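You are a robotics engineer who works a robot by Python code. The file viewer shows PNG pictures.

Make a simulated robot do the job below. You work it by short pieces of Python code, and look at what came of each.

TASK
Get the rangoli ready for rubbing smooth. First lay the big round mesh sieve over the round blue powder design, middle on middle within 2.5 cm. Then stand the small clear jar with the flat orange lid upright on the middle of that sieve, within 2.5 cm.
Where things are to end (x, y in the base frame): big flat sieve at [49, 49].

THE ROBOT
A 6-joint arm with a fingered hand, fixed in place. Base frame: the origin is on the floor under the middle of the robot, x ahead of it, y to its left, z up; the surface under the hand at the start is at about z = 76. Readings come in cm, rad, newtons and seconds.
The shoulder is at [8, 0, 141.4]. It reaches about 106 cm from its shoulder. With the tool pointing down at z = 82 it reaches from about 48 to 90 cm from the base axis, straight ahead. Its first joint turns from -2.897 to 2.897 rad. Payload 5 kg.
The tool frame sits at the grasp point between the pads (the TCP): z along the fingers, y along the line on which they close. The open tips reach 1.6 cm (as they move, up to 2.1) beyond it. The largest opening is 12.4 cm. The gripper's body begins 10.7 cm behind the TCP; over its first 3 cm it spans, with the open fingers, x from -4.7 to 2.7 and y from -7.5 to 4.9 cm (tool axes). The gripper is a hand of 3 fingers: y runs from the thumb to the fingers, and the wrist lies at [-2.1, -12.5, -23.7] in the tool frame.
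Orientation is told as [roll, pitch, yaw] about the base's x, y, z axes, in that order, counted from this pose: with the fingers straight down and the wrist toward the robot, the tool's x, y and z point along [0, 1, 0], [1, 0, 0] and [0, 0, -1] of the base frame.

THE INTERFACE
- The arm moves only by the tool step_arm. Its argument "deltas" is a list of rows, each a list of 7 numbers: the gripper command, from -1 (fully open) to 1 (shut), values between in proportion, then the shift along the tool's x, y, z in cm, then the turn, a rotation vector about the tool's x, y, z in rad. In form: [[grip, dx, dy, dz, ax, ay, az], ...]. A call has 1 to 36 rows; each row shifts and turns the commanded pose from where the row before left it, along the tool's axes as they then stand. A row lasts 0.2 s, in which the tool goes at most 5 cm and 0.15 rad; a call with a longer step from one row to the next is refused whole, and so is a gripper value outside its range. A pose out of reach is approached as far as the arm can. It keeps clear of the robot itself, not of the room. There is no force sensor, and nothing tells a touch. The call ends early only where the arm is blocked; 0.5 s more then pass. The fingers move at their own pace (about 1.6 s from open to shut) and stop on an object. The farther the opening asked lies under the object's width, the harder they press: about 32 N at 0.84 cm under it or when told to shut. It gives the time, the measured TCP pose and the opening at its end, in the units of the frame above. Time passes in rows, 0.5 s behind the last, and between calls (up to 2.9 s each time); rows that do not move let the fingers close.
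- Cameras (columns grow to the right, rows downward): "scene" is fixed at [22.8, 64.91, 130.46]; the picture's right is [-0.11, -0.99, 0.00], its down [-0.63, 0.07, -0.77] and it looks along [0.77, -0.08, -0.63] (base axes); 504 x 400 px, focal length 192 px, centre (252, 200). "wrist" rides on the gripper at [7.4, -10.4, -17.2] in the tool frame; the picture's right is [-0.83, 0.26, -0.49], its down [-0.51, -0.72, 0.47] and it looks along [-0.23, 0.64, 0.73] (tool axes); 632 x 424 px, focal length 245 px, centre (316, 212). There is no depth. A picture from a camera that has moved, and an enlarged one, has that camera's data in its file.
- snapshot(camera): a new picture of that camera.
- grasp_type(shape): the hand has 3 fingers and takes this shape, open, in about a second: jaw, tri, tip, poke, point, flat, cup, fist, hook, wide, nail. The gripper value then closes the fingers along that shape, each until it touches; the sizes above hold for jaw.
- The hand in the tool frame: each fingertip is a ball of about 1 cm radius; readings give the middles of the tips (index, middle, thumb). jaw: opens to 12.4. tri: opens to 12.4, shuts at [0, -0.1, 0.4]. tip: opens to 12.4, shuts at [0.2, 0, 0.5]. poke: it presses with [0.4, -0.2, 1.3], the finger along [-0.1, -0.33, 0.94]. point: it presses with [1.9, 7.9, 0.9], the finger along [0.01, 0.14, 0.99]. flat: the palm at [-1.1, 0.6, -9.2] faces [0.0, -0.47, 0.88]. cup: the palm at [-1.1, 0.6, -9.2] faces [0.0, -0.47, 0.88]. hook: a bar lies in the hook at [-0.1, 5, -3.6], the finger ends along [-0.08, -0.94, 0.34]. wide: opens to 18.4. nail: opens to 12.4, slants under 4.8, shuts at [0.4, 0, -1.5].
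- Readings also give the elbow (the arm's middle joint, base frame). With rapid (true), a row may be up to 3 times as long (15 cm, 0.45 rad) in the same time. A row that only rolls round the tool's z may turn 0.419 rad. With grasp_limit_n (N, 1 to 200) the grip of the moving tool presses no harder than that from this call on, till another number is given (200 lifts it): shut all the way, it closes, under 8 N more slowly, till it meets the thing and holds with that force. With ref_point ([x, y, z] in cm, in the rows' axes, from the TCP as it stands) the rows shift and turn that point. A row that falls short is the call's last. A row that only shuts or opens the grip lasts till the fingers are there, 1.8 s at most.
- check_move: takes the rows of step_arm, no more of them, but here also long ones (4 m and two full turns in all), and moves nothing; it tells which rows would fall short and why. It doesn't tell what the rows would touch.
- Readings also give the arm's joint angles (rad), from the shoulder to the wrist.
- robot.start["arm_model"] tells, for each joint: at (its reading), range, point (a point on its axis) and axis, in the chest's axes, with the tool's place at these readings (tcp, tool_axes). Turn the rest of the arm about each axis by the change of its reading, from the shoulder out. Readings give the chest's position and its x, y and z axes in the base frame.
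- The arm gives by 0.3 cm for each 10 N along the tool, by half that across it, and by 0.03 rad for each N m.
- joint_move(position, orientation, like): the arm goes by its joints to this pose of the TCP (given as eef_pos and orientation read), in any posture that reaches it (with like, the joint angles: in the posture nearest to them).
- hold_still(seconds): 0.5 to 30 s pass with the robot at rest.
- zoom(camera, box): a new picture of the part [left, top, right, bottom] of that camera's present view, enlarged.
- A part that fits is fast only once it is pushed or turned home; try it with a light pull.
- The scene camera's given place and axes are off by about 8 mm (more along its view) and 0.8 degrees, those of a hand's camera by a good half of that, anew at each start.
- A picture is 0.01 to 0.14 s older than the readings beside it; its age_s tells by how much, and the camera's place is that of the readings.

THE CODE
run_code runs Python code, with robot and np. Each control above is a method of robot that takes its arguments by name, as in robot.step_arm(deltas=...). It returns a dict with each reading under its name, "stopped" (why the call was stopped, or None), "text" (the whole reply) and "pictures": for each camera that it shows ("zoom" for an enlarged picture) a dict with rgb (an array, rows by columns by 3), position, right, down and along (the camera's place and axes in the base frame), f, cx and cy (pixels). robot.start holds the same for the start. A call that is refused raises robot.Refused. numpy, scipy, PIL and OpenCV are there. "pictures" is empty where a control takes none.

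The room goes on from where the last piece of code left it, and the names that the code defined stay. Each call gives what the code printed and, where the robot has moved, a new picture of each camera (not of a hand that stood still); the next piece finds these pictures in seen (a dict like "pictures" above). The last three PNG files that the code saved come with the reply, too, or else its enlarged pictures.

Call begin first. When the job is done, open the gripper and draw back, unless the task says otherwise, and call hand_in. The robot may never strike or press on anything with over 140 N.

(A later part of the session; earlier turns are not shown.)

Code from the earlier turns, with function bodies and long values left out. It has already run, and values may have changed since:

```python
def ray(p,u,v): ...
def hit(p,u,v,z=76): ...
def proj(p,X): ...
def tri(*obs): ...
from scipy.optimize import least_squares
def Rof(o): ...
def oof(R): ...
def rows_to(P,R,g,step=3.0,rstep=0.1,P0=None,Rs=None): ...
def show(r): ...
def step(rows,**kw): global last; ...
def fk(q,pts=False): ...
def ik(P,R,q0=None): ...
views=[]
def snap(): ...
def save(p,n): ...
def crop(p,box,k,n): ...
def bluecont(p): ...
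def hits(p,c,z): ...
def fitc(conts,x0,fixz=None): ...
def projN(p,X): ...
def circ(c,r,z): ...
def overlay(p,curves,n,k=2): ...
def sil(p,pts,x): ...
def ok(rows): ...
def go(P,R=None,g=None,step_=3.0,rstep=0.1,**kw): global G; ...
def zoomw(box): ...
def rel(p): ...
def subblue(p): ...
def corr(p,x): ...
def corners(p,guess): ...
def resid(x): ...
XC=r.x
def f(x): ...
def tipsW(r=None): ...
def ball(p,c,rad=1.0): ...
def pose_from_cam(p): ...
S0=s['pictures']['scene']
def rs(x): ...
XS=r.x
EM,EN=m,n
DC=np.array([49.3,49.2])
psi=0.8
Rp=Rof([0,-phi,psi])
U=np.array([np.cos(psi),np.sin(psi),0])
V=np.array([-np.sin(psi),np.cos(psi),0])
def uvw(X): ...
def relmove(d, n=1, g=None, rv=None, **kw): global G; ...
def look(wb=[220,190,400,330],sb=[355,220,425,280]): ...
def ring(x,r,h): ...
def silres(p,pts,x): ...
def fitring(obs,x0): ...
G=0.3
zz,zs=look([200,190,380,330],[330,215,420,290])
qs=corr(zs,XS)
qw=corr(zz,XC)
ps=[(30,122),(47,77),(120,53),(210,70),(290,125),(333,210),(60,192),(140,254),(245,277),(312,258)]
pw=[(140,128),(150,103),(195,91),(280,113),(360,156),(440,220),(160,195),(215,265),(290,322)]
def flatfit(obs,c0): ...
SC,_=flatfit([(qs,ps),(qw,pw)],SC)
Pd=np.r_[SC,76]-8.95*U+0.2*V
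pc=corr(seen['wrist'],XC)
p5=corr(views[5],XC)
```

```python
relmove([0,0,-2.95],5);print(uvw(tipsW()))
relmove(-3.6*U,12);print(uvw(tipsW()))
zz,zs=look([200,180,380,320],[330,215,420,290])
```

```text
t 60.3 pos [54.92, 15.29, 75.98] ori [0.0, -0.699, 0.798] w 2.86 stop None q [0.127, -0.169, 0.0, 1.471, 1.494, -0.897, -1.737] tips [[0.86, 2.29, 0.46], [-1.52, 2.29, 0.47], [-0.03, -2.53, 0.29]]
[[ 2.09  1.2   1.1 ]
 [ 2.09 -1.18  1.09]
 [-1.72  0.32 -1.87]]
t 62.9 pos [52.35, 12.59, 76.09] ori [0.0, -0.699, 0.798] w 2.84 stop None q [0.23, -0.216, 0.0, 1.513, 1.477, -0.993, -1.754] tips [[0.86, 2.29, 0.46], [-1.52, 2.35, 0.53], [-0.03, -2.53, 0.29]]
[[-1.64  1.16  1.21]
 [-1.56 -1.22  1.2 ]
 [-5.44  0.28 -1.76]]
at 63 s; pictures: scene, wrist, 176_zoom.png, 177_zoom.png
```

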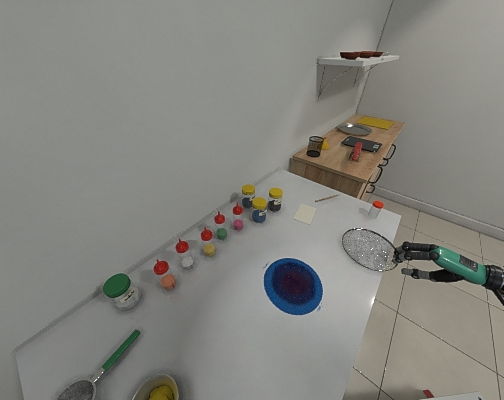

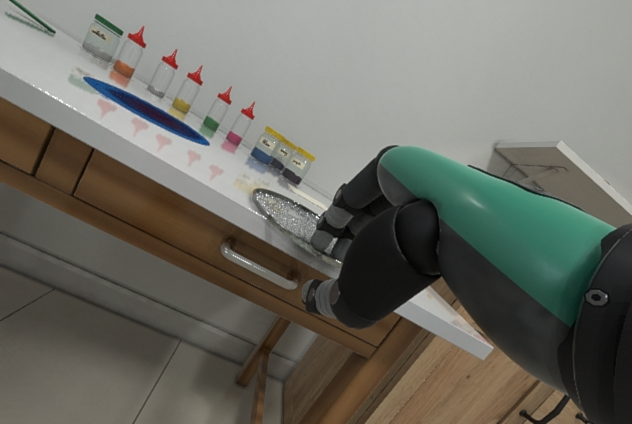

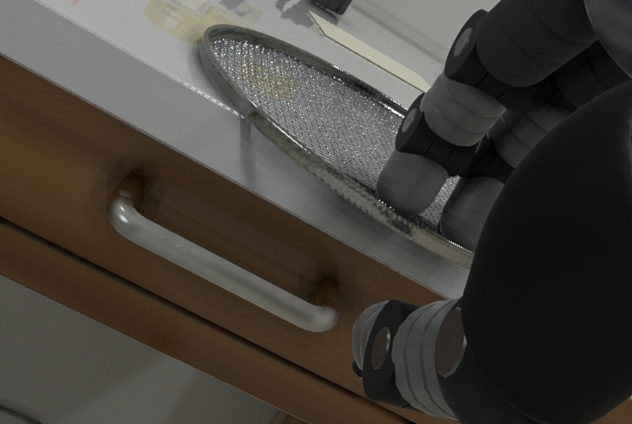

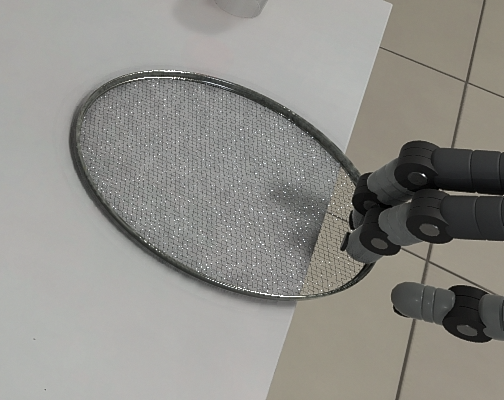

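```python
qs=corr(zs,XS);qw=corr(zz,XC)
ps=[(70,140),(88,94),(160,70),(250,88),(325,141),(100,213),(180,276),(285,301),(350,283)]
pw=[(198,45),(215,25),(300,55),(380,92),(240,115),(320,182),(400,232),(465,268)]
print(flatfit([(qs,ps)],SC),flatfit([(qw,pw)],SC));SC,_=flatfit([(qs,ps),(qw,pw)],SC);print(SC,(SC-EM)@EN)
print(uvw(tipsW()))
relmove(0.3*U+[0,0,0.5],2)
Rq=Rof([0,-1.25,psi]);Pq=np.r_[SC,76]-8.95*U+0.6*U+0.2*V+[0,0,0.25]
go(Pq,Rq,rstep=0.06);print(uvw(tipsW()))
zz,zs=look([200,180,400,340],[345,220,435,295])
```

```text
(array([59.62, 19.67]), np.float64(0.13)) (array([59.24, 18.49]), np.float64(0.49))
[59.36 19.1 ] 5.708519809004524
[[ 1.45  1.35  1.21]
 [ 1.53 -1.03  1.2 ]
 [-2.35  0.47 -1.76]]
t 63.7 pos [52.51, 12.84, 76.54] ori [0.001, -0.698, 0.798] w 2.84 stop None q [0.22, -0.216, 0.0, 1.527, 1.468, -0.986, -1.735] tips [[0.86, 2.29, 0.46], [-1.52, 2.35, 0.53], [-0.03, -2.53, 0.29]]
t 65.9 pos [53.54, 13.26, 76.17] ori [0.001, -1.256, 0.796] w 2.84 stop None q [0.248, 0.04, 0.0, 0.766, 2.175, -1.454, -2.461] tips [[0.86, 2.29, 0.46], [-1.52, 2.35, 0.53], [-0.03, -2.53, 0.29]]
[[ 1.85  0.97  2.21]
 [ 1.93 -1.41  2.24]
 [ 0.2   0.08 -2.33]]
at 66 s; pictures: scene, wrist, 182_zoom.png, 183_zoom.png
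```

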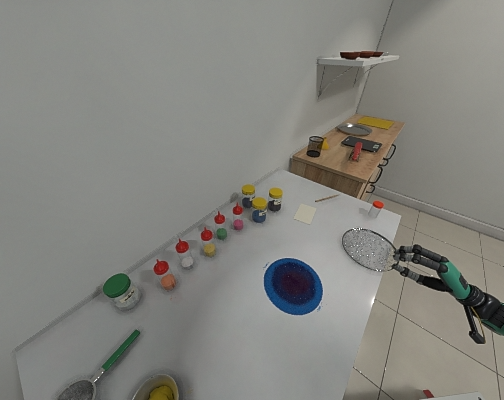

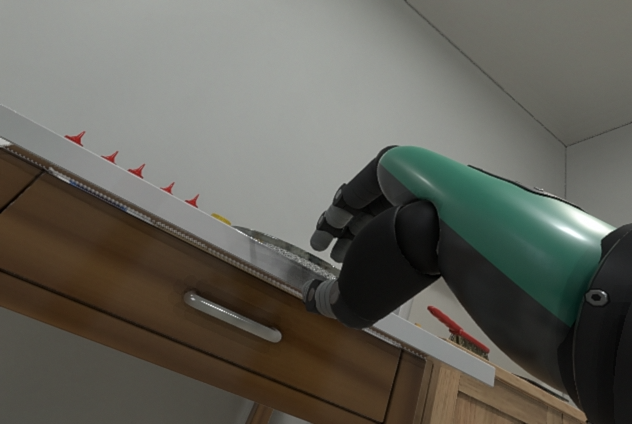

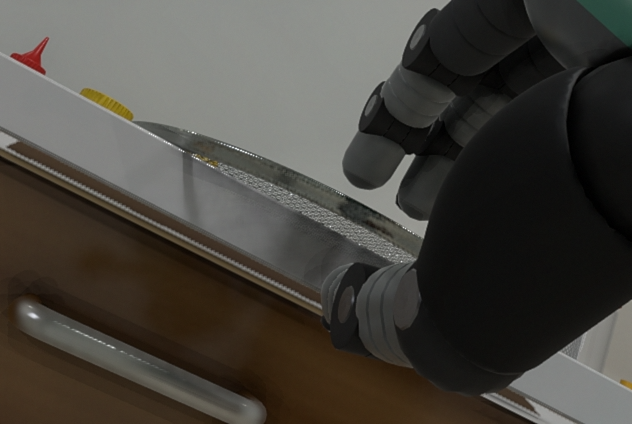

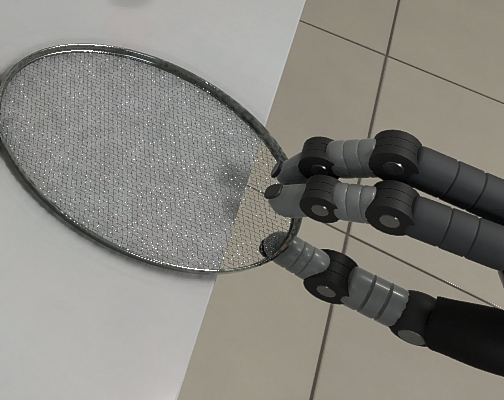

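```python
SC=np.array([59.62,19.6]);print(uvw(tipsW()))
relmove(0.45*U+0.2*V+[0,0,0.05],2);print(uvw(tipsW()))
step([[0.75,0,0,0,0,0,0]]*2,grasp_limit_n=15);print(uvw(tipsW()))
G=1.0;step([[1,0,0,0,0,0,0]]*4,grasp_limit_n=15);print(uvw(tipsW()))
zz,zs=look([220,180,380,320],[335,220,425,295])
```

```text
[[ 1.32  0.8   2.21]
 [ 1.39 -1.58  2.24]
 [-0.34 -0.08 -2.33]]
t 66.6 pos [53.73, 13.59, 76.31] ori [0.003, -1.253, 0.799] w 2.84 stop None q [0.234, 0.037, 0.0, 0.778, 2.178, -1.438, -2.459] tips [[0.86, 2.29, 0.46], [-1.52, 2.35, 0.53], [-0.03, -2.53, 0.29]]
[[ 1.69  0.9   2.34]
 [ 1.78 -1.48  2.38]
 [ 0.02  0.01 -2.18]]
t 67.8 pos [53.7, 13.59, 76.3] ori [0.003, -1.253, 0.799] w 1.58 stop None q [0.234, 0.037, 0.0, 0.777, 2.178, -1.44, -2.459] tips [[0.84, 1.44, 0.37], [-1.56, 1.73, 0.41], [-0.02, -1.58, 0.38]]
[[ 1.31  0.9   1.55]
 [ 1.45 -1.5   1.81]
 [ 0.38  0.04 -1.32]]
t 69.4 pos [53.69, 13.59, 76.33] ori [0.005, -1.257, 0.796] w 0.0 stop None q [0.234, 0.038, 0.0, 0.771, 2.182, -1.443, -2.461] tips [[0.91, 0.68, 0.53], [-1.65, 0.79, 0.37], [0.03, -1.0, 0.33]]
[[ 1.22  0.98  0.81]
 [ 1.1  -1.58  0.96]
 [ 0.51  0.1  -0.72]]
at 69 s; pictures: scene, wrist, 188_zoom.png, 189_zoom.png
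```

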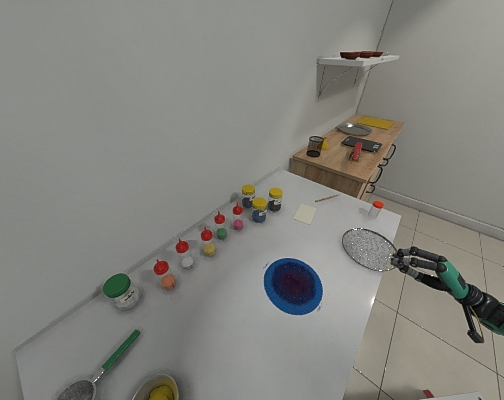

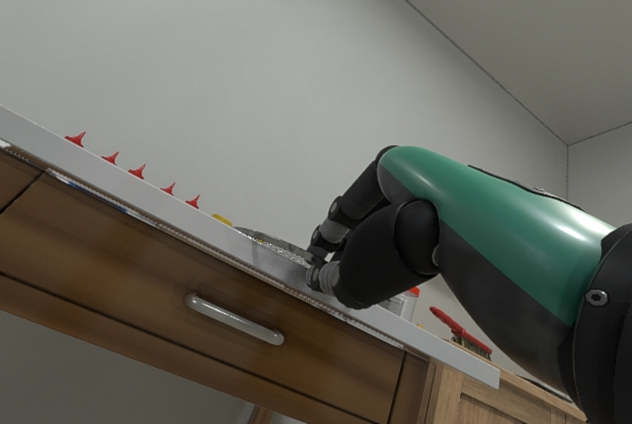

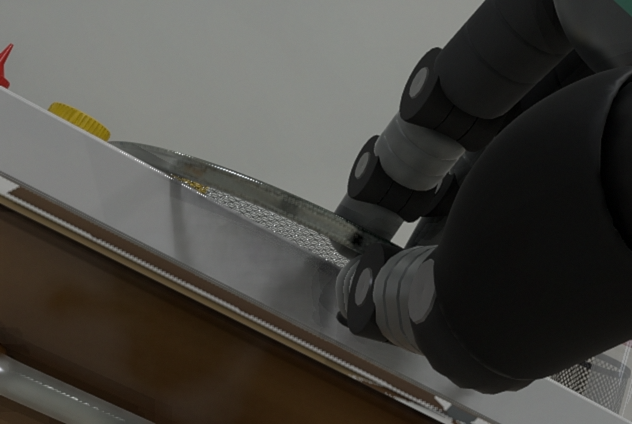

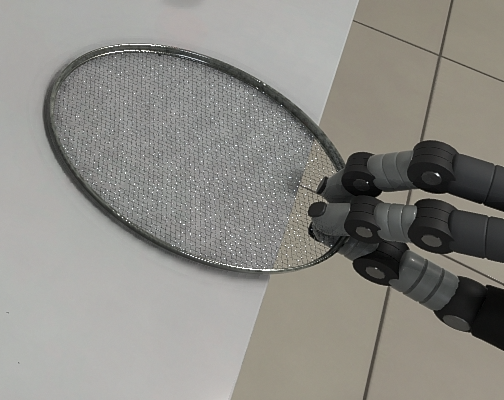

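```python
relmove([0,0,3.0],8);print(uvw(tipsW()))
zz,zs=look([220,180,380,320],[335,220,425,295])
```

```text
t 71.3 pos [53.56, 13.63, 79.29] ori [0.003, -1.253, 0.798] w 0.0 stop None q [0.234, -0.045, 0.0, 0.99, 2.161, -1.367, -2.351] tips [[0.83, 0.65, 0.37], [-1.65, 0.79, 0.37], [-0.04, -0.93, 0.31]]
[[ 1.    1.02  3.79]
 [ 1.05 -1.46  3.92]
 [ 0.45  0.15  2.31]]
at 71 s; pictures: scene, wrist, 192_zoom.png, 193_zoom.png
```

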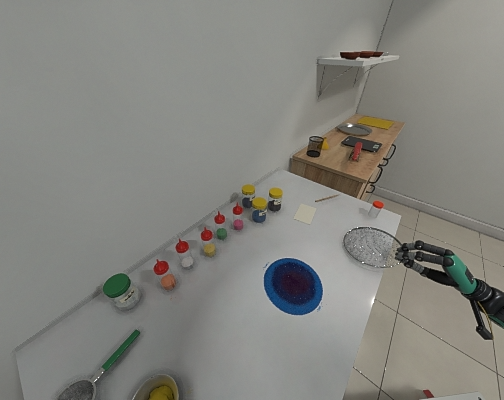

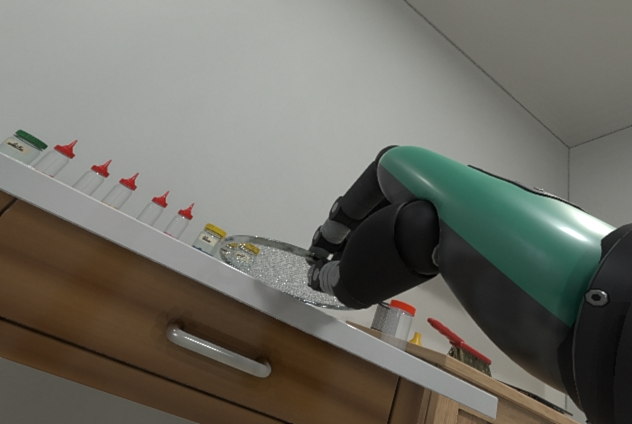

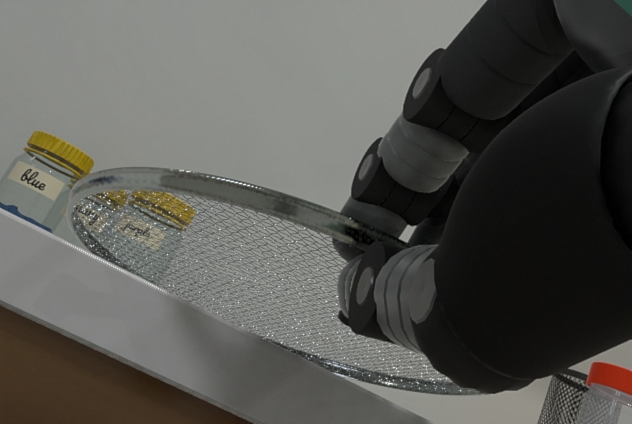

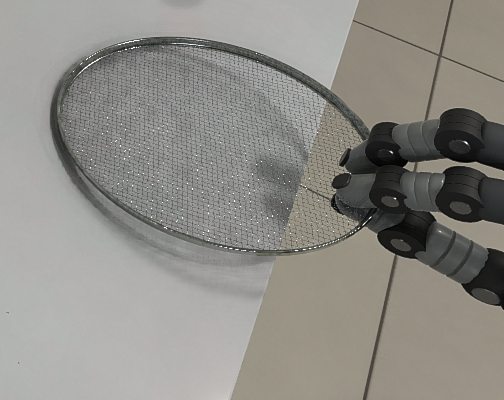

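```python
step([[1,0,0,0,0,0,0]]*3,grasp_limit_n=25);print(uvw(tipsW()))
relmove([0,0,3.0]+0.5*U,8);print(uvw(tipsW()))
zz,zs=look([200,190,400,350],[335,215,425,290])
```

```text
t 72.1 pos [53.6, 13.61, 79.3] ori [0.004, -1.254, 0.798] w 0.0 stop None q [0.234, -0.044, 0.0, 0.984, 2.164, -1.368, -2.353] tips [[1.21, 0.47, 0.36], [-1.53, 0.88, 0.37], [0.11, -0.87, 0.31]]
[[ 0.95  1.36  3.64]
 [ 1.09 -1.38  4.02]
 [ 0.48  0.26  2.38]]
t 74.2 pos [54.05, 14.08, 82.24] ori [0.002, -1.252, 0.8] w 0.0 stop None q [0.216, -0.096, 0.0, 1.145, 2.149, -1.295, -2.267] tips [[1.11, 0.49, 0.4], [-1.59, 0.79, 0.43], [0.02, -0.88, 0.33]]
[[ 1.64  1.26  6.58]
 [ 1.77 -1.44  6.85]
 [ 1.15  0.17  5.3 ]]
at 74 s; pictures: scene, wrist, 197_zoom.png, 198_zoom.png
```

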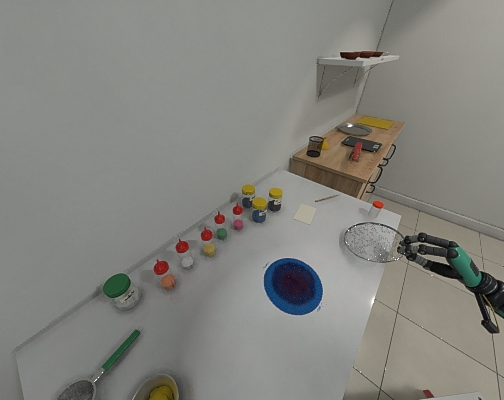

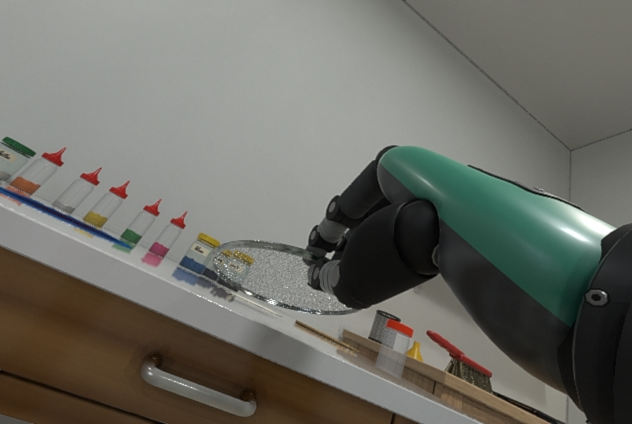

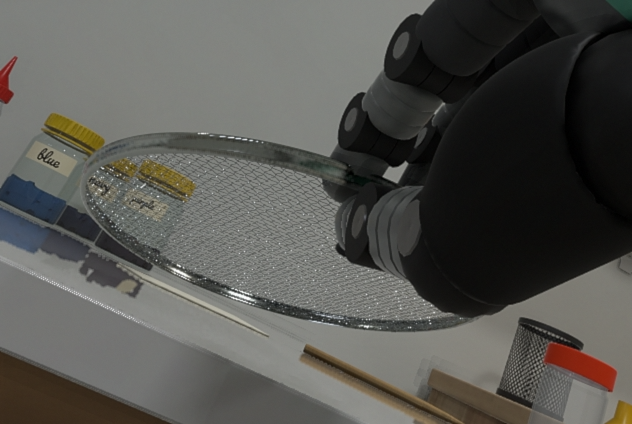

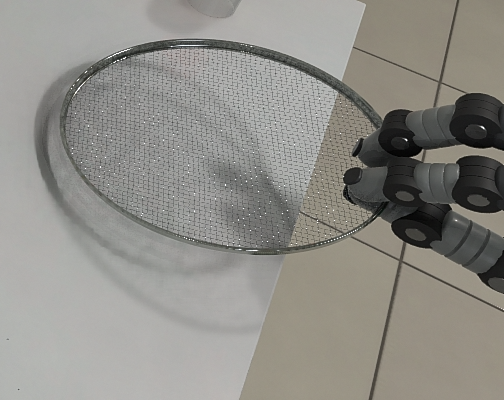

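```python
qs=corr(zs,XS);qw=corr(zz,XC)
ps=[(60,125),(78,78),(130,49),(190,39),(280,53),(350,91),(90,185),(160,233),(260,254),(330,243)]
pw=[(80,180),(105,148),(180,132),(270,143),(110,240),(200,292),(300,320),(400,332),(460,324)]
x,e=fitring([(qs,ps),(qw,pw)],np.r_[SC,80,0.25,0]);print(x.round(3).tolist(),e)
rg=uvw(ring(x,8.95,0.0));print('near',rg[rg[:,0].argmin()],'far',rg[rg[:,0].argmax()],'low',rg[rg[:,2].argmin()])
overlay(qw,[ring(x,8.95,.6),ring(x,8.95,0)],'o1.png')
XR=x;zzA=zz
last=robot.hold_still(seconds=3);show(last)
zz=zoomw([200,190,400,350]);overlay(qw|{'rgb':zz['rgb']},[ring(x,8.95,.6),ring(x,8.95,0)],'o2.png')
```

```text
[59.639, 19.36, 79.745, 0.294, -0.09] 1.8422563188080956
near [0.22 0.07 6.33] far [17.36 -0.43  1.16] low [16.94  2.34  1.03]
t 77.2 pos [54.06, 14.08, 82.23] ori [0.002, -1.252, 0.8] w 0.0 stop None q [0.216, -0.096, 0.0, 1.143, 2.15, -1.295, -2.269] tips [[0.99, 0.6, 0.52], [-1.54, 0.72, 0.34], [0.15, -0.99, 0.36]]
at 77 s; pictures: scene, wrist, o1.png, o2.png
```

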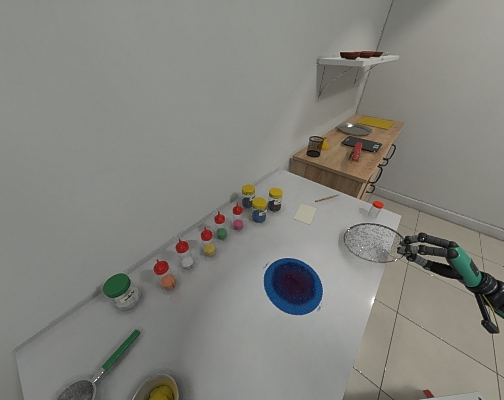

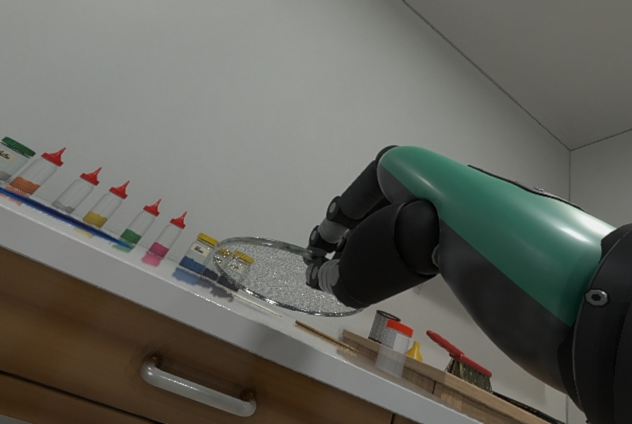

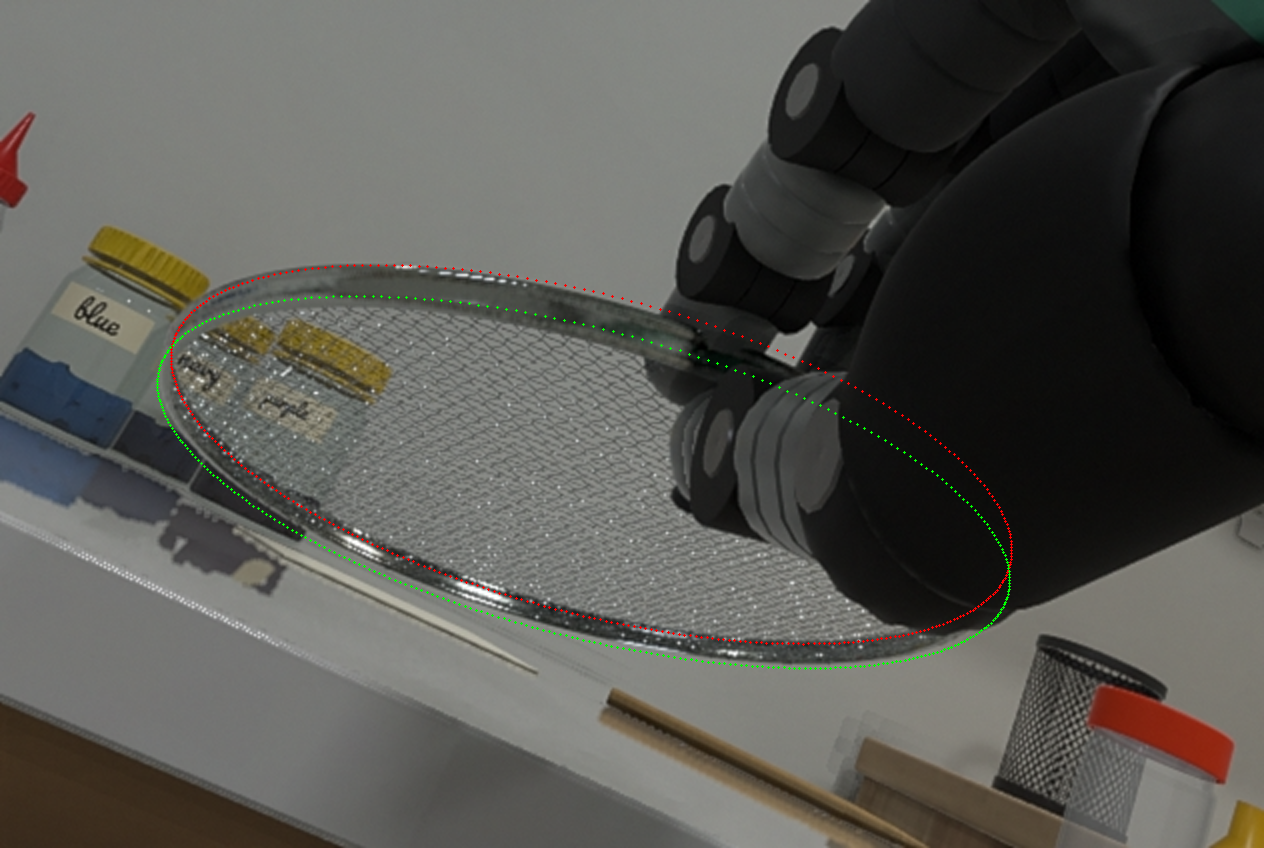

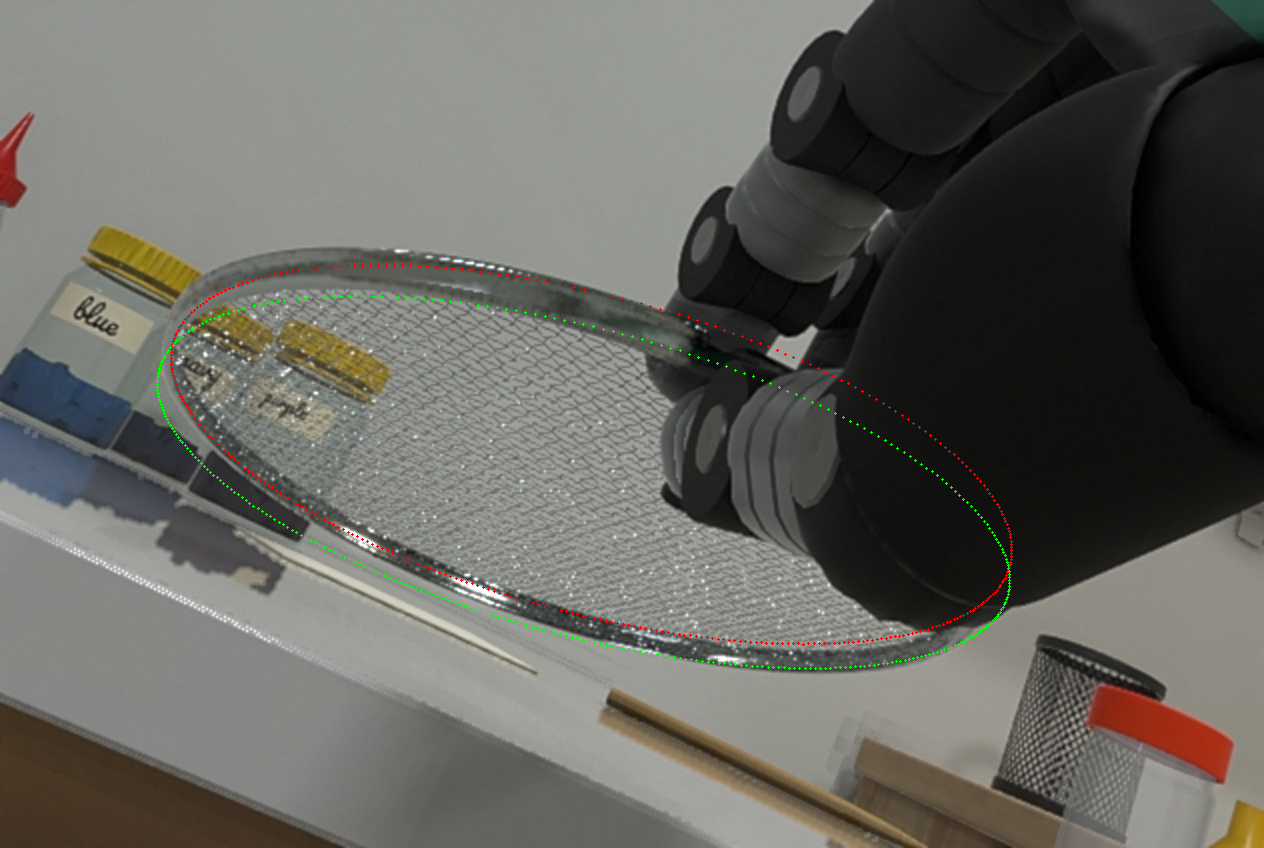

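```python
Sx=corr(S0,XS)
for nm,uv in [('blue jar',(259,219)),('purple',(274,209)),('pink',(238,228)),('green',(222,238)),('yellow',(209,253))]: print(nm,hit(Sx,*uv,76))
DC=np.array([49.35,49.25]);psi2=1.2
U2=np.array([np.cos(psi2),np.sin(psi2),0]);V2=np.array([-np.sin(psi2),np.cos(psi2),0])
Pover=np.r_[DC,86.2]+8.95*U2-16.25*U2+0.35*V2;print(Pover)
for ph,h in [(1.25,81.1),(1.1,80),(0.9,78.5),(0.7,78),(0.55,77.7)]:
    print(ph,ik(np.r_[DC,h]-8.7*U2,Rof([0,-ph,psi2]),q0=[-0.45,0,0,1.1,2,-1,-2.1]))
relmove([0,0,4.0],6)
go(Pover,Rof([0,-1.25,psi2]),step_=1.2,rstep=0.03)
zz,zs=look([200,190,400,350],[255,230,365,320])
```

```text
blue jar [77.13 55.98 76.  ]
purple [82.66 48.77 76.  ]
pink [72.92 64.66 76.  ]
green [68.5  70.66 76.  ]
yellow [62.36 74.87 76.  ]
[46.38 42.57 86.2 ]
1.25 (array([-0.47,  0.04,  0.  ,  0.96,  2.37, -1.14, -2.48]), 0.0)
1.1 (array([-0.47, -0.02,  0.  ,  1.12,  2.21, -0.96, -2.32]), 0.0)
0.9 (array([-0.48, -0.07,  0.  ,  1.29,  1.91, -0.78, -2.05]), 0.0)
0.7 (array([-0.5 , -0.09,  0.  ,  1.44,  1.47, -0.68, -1.63]), 0.0)
0.55 (array([-0.53, -0.07,  0.  ,  1.53,  1.12, -0.69, -1.29]), 0.0)
t 78.7 pos [54.07, 14.05, 86.36] ori [0.002, -1.25, 0.799] w 0.0 stop None q [0.218, -0.159, 0.0, 1.337, 2.114, -1.227, -2.154] tips [[0.91, 0.57, 0.54], [-1.52, 0.7, 0.26], [0.15, -0.92, 0.33]]
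t 84.3 pos [46.22, 42.44, 86.3] ori [-0.014, -1.254, 1.217] w 0.0 stop None q [-0.504, -0.028, 0.0, 1.201, 2.33, -0.998, -2.361] tips [[0.85, 0.64, 0.51], [-1.49, 0.57, 0.29], [0.22, -0.92, 0.29]]
at 84 s; pictures: scene, wrist, 206_zoom.png, 207_zoom.png
```

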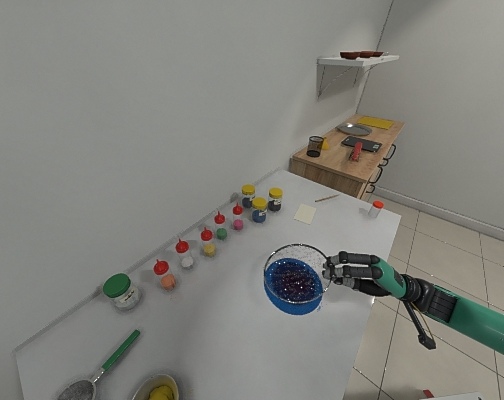

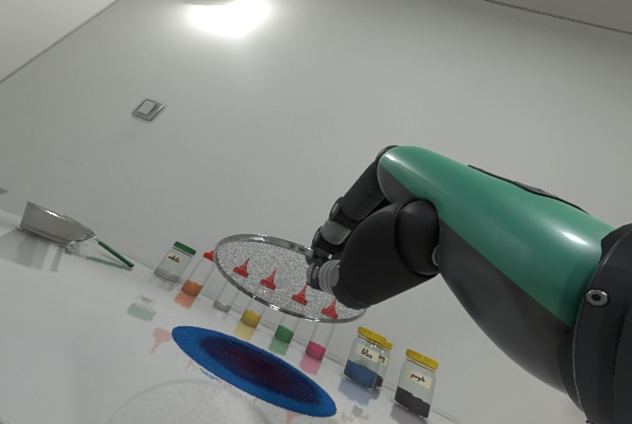

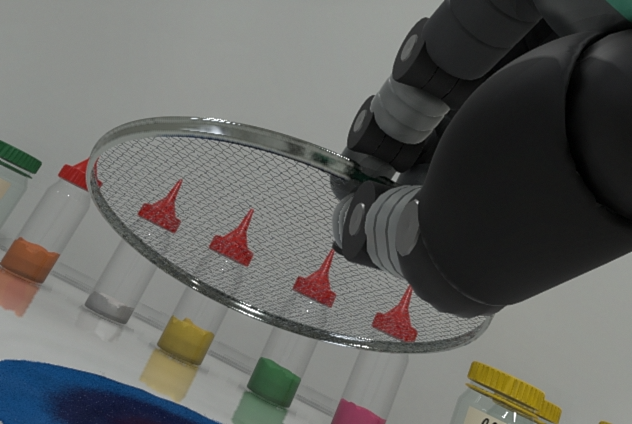

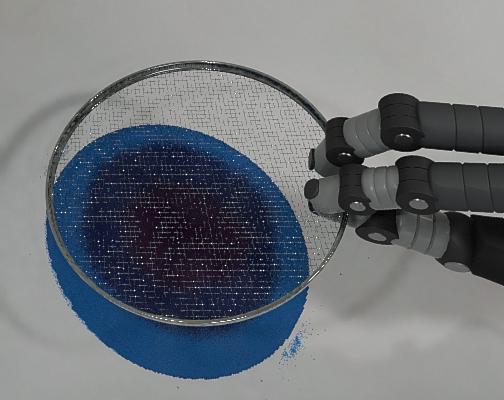

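```python
U,V=U2,V2;SCold=SC;SC=DC.copy()
qs=corr(zs,XS);qw=corr(zz,XC)
ps=[(45,190),(62,132),(120,78),(190,60),(260,76),(320,119),(60,252),(120,309),(205,327),(280,307),(335,250)]
pw=[(86,172),(105,135),(190,117),(280,132),(335,152),(120,235),(200,292),(300,335),(410,353),(475,338)]
x,e=fitring([(qs,ps),(qw,pw)],np.r_[DC,84,0.28,0]);print(x.round(3).tolist(),e)
rg=uvw(ring(x,8.95,0.0));print('near',rg[rg[:,0].argmin()],'far',rg[rg[:,0].argmax()],'low',rg[rg[:,2].argmin()],'centre',uvw(x[:3]))
print(uvw(tipsW()),uvw(last['eef_pos']))
overlay(qw,[ring(x,8.95,.6),ring(x,8.95,0)],'o1.png');overlay(qs,[ring(x,8.95,.6),ring(x,8.95,0),circ(DC,8.55,76)],'o2.png')
```

```text
[49.17, 49.659, 83.674, 0.292, 0.02] 1.9457872348685132
near [ 0.69  0.25 10.25] far [17.84  0.38  5.1 ] low [17.82 -0.24  5.09] centre [[9.27 0.32 7.67]]
[[ 2.15  1.3  10.75]
 [ 1.93 -1.04 10.76]
 [ 1.46  0.67  9.33]] [[ 1.47  0.45 10.3 ]]
at 84 s; pictures: o1.png, o2.png
```

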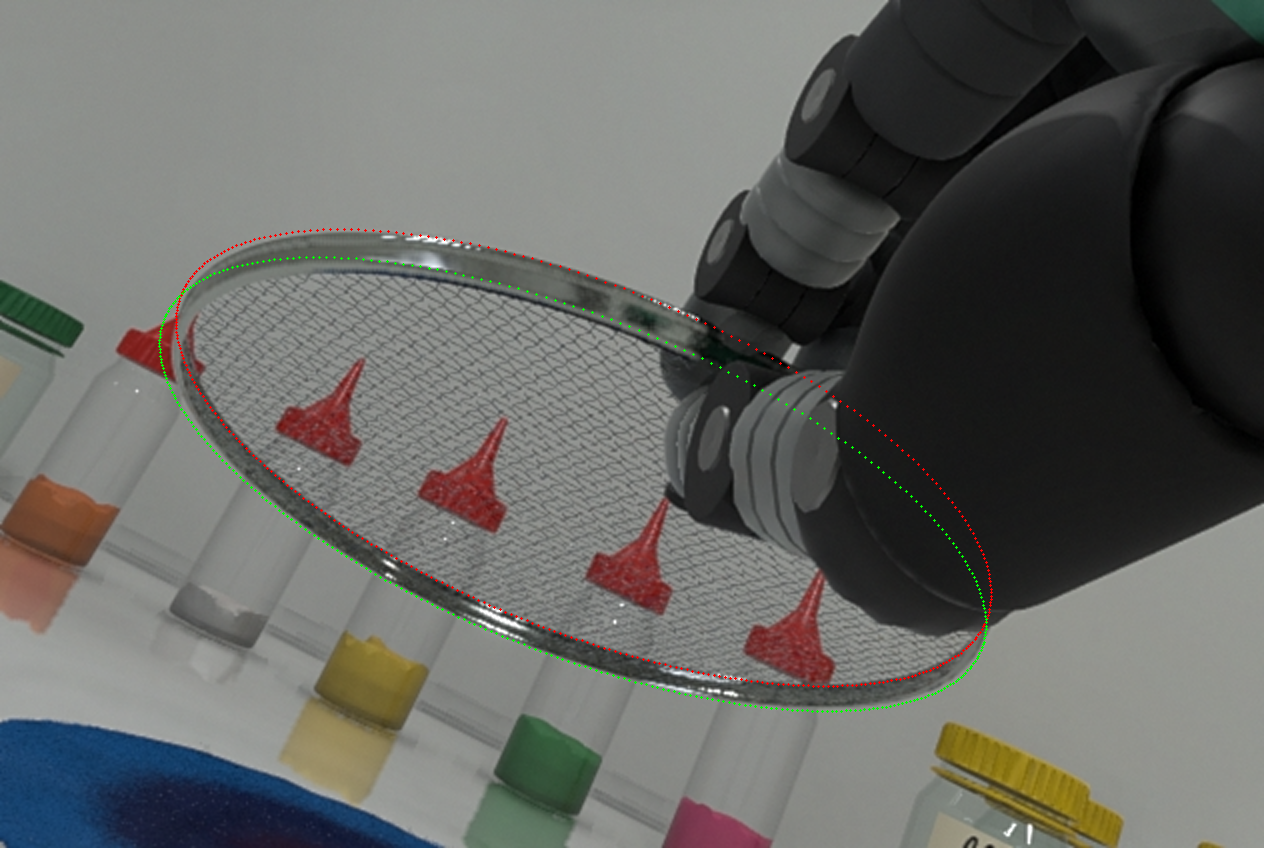

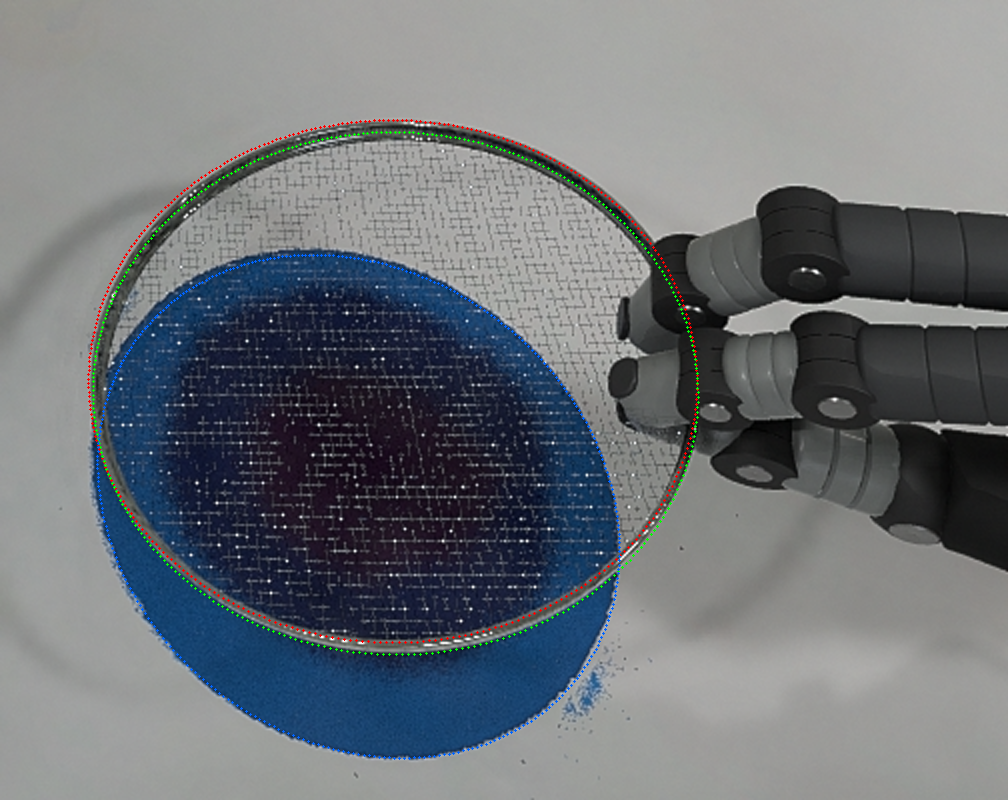

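```python
O=np.r_[DC,76]-8.95*U
def way(h,phid,yf):
    ph=np.radians(phid);ga=np.arcsin(h/17.9)
    N=np.array([17.9-17.9*np.cos(ga),h]);F=N+1.15*np.array([np.cos(ga),-np.sin(ga)])+0.88*np.array([np.sin(ga),np.cos(ga)])
    T=F-yf*np.array([np.cos(ph),np.sin(ph)])-0.42*np.array([np.sin(ph),-np.cos(ph)])
    return O+T[0]*U+0.1*V+[0,0,T[1]],Rof([0,-ph,psi2])
P1,R1=way(5.15,71.6,0.62);print(uvw(P1))
go(P1+[0,0,1.0],R1,step_=0.8)
go(P1+[0,0,-0.1],R1,step_=0.3)
go(*way(4,66,0.65),step_=0.3,rstep=0.025,grasp_limit_n=8)
go(*way(3,60,0.7),step_=0.3,rstep=0.025)
print(uvw(tipsW()))
zz,zs=look([200,170,400,330],[255,245,345,322])
```

```text
[[1.52 0.1  5.21]]
t 85.8 pos [46.59, 42.52, 82.16] ori [0.003, -1.251, 1.192] w 0.0 stop None q [-0.501, 0.044, 0.0, 0.986, 2.391, -1.094, -2.475] tips [[0.85, 0.64, 0.51], [-1.42, 0.76, 0.25], [0.1, -0.95, 0.28]]
t 87.1 pos [46.69, 42.33, 81.06] ori [0.003, -1.252, 1.205] w 0.0 stop None q [-0.496, 0.07, 0.0, 0.92, 2.391, -1.133, -2.496] tips [[0.85, 0.64, 0.51], [-1.42, 0.76, 0.25], [0.1, -0.95, 0.28]]
t 88.6 pos [46.38, 41.83, 80.21] ori [-0.008, -1.147, 1.2] w 0.0 stop None q [-0.49, 0.007, 0.0, 1.058, 2.292, -0.995, -2.405] tips [[0.85, 0.64, 0.51], [-1.55, 0.79, 0.42], [0.07, -1.02, 0.46]]
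t 89.9 pos [46.33, 41.84, 79.29] ori [0.007, -1.05, 1.193] w 0.0 stop None q [-0.483, -0.019, 0.0, 1.141, 2.162, -0.901, -2.285] tips [[0.89, 0.75, 0.49], [-1.55, 0.79, 0.42], [-0.01, -1.11, 0.44]]
[[ 1.75  1.02  3.7 ]
 [ 1.71 -1.42  3.76]
 [ 0.78  0.12  2.11]]
at 90 s; pictures: scene, wrist, 217_zoom.png, 218_zoom.png
```

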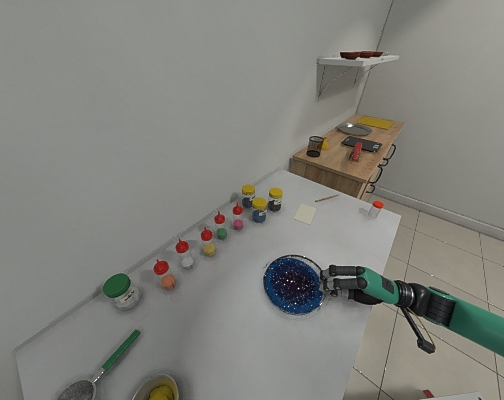

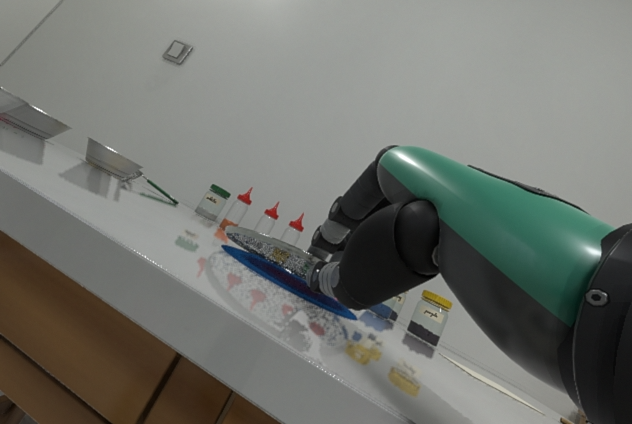

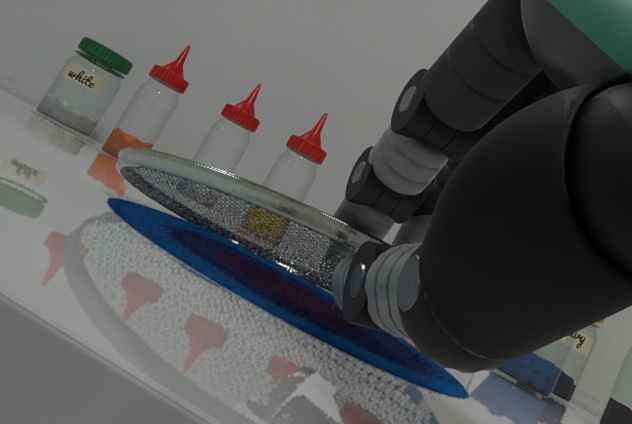

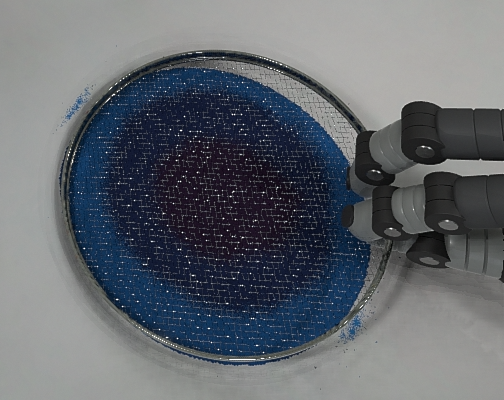

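```python
go(*way(2.4,53,0.8),step_=0.25,rstep=0.025,grasp_limit_n=4)
go(*way(2.0,45,0.9),step_=0.25,rstep=0.025)
print(uvw(tipsW()))
zz,zs=look([200,170,400,330],[255,245,345,322])
qs=corr(zs,XS);overlay(qs,[circ(DC,8.95,76)]+[np.vstack([ball(qs,t,0.9) for t in tipsW()])],'o2.png');save(zz,'o1.png')
```

```text
t 91.7 pos [46.3, 41.6, 78.89] ori [-0.005, -0.928, 1.207] w 0.0 stop None q [-0.482, -0.058, 0.0, 1.269, 1.951, -0.792, -2.091] tips [[0.8, 0.74, 0.55], [-1.5, 0.95, 0.41], [-0.03, -1.33, 0.4]]
t 93.3 pos [46.21, 41.27, 78.55] ori [0.001, -0.787, 1.202] w 0.06 stop None q [-0.494, -0.082, 0.0, 1.393, 1.667, -0.703, -1.813] tips [[0.85, 0.92, 0.51], [-1.47, 1.15, 0.41], [-0.11, -1.26, 0.33]]
[[ 1.38  0.89  2.84]
 [ 1.48 -1.43  3.07]
 [-0.28 -0.08  1.42]]
at 93 s; pictures: scene, wrist, o2.png, o1.png
```

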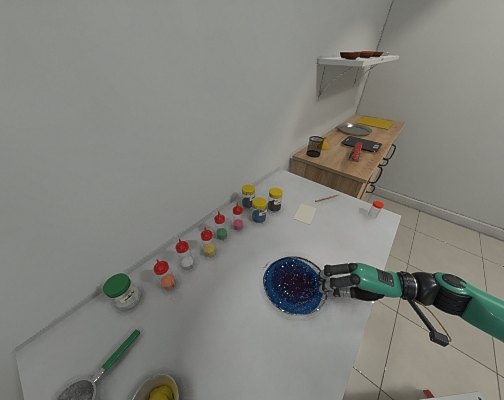

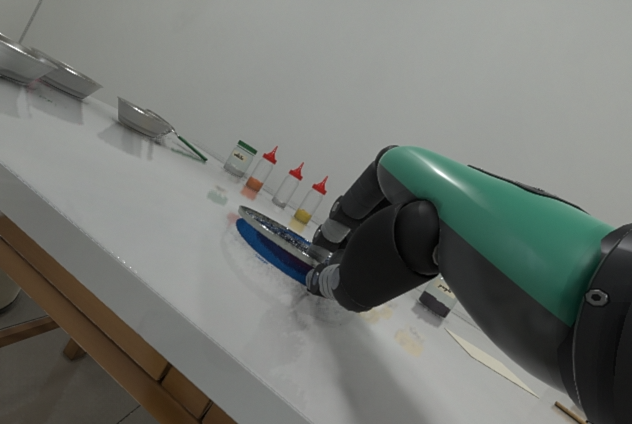

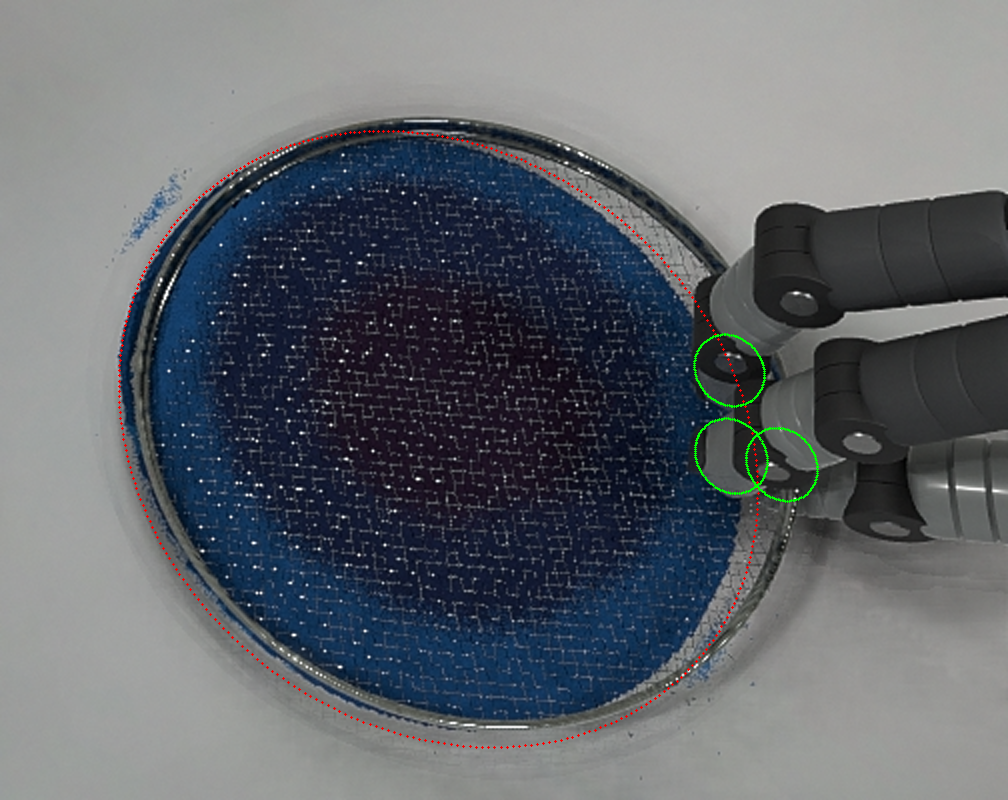

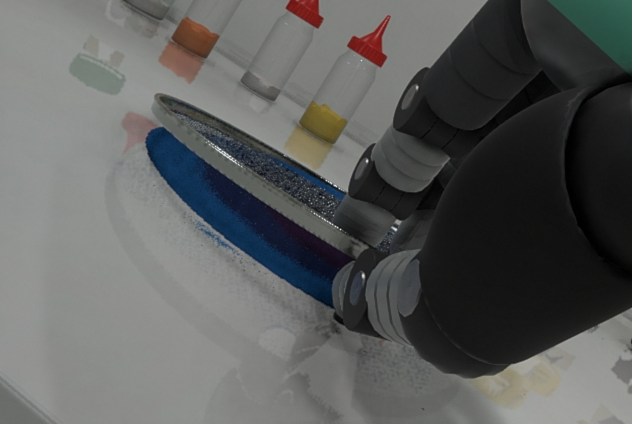

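```python
qw=corr(zz,XC)
ps=[(66,185),(85,125),(140,77),(215,59),(290,76),(355,125),(85,262),(150,332),(245,366),(330,349),(385,292)]
pw=[(152,104),(163,93),(230,122),(300,163),(180,142),(240,192),(300,233),(345,258)]
x,e=fitring([(qs,ps),(qw,pw)],np.r_[DC,77,0.12,0]);print(x.round(3).tolist(),e)
rg=uvw(ring(x,8.95,0.0));print('near',rg[rg[:,0].argmin()],'far',rg[rg[:,0].argmax()],'centre',uvw(x[:3]))
print(uvw(tipsW()))
z2_=zoomw([285,225,355,305]);q=corr(z2_,XC)
overlay(q,[ring(x,8.95,.6),ring(x,8.95,0)]+[np.vstack([ball(q,t,0.9) for t in tipsW()])],'o2.png')
```

```text
[49.054, 48.79, 76.952, 0.1, 0.033] 1.3343214960211378
near [-0.49  0.06  1.85] far [17.32  0.16  0.06] centre [[8.41 0.11 0.95]]
[[ 1.38  0.89  2.84]
 [ 1.48 -1.43  3.07]
 [-0.28 -0.08  1.42]]
at 93 s; pictures: o2.png
```

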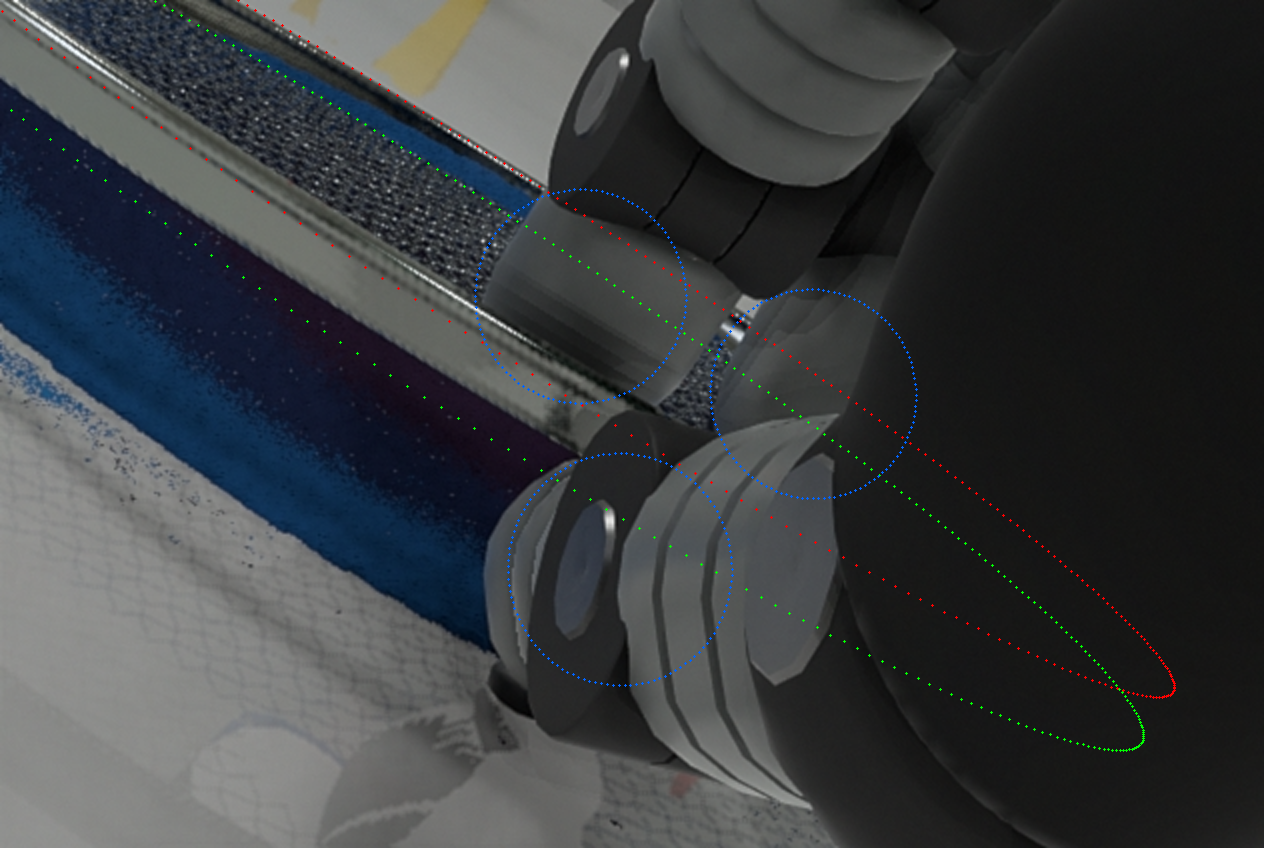

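```python
print(uvw(last['eef_pos']))
go(O+0.25*U+0.1*V+[0,0,2.28],Rof([0,-np.radians(35),psi2]),step_=0.2,rstep=0.025,grasp_limit_n=3)
print(uvw(tipsW()))
z2_=zoomw([255,205,365,305])
go(O+0.05*U+0.1*V+[0,0,2.0],Rof([0,-np.radians(25),psi2]),step_=0.2,rstep=0.025)
print(uvw(tipsW()))
zz,zs=look([255,205,365,305],[255,245,345,322])
```

```text
[[0.37 0.03 2.55]]
t 95.4 pos [46.19, 41.23, 78.58] ori [-0.002, -0.619, 1.194] w 0.01 stop None q [-0.529, -0.087, 0.0, 1.518, 1.253, -0.667, -1.407] tips [[0.81, 1.04, 0.55], [-1.53, 1.27, 0.5], [-0.06, -1.39, 0.51]]
[[ 1.5   0.84  2.73]
 [ 1.64 -1.5   2.91]
 [-0.51 -0.02  1.36]]
t 97.2 pos [45.79, 41.08, 77.78] ori [0.003, -0.432, 1.2] w 0.01 stop None q [-0.565, -0.059, 0.0, 1.585, 0.871, -0.754, -1.045] tips [[0.76, 0.88, 0.46], [-1.54, 0.96, 0.44], [0.03, -0.47, 0.19]]
[[ 1.04  1.12  1.73]
 [ 1.1  -1.18  1.78]
 [-0.3   0.39  1.41]]
at 97 s; pictures: scene, wrist, 230_zoom.png, 233_zoom.png, 234_zoom.png
```

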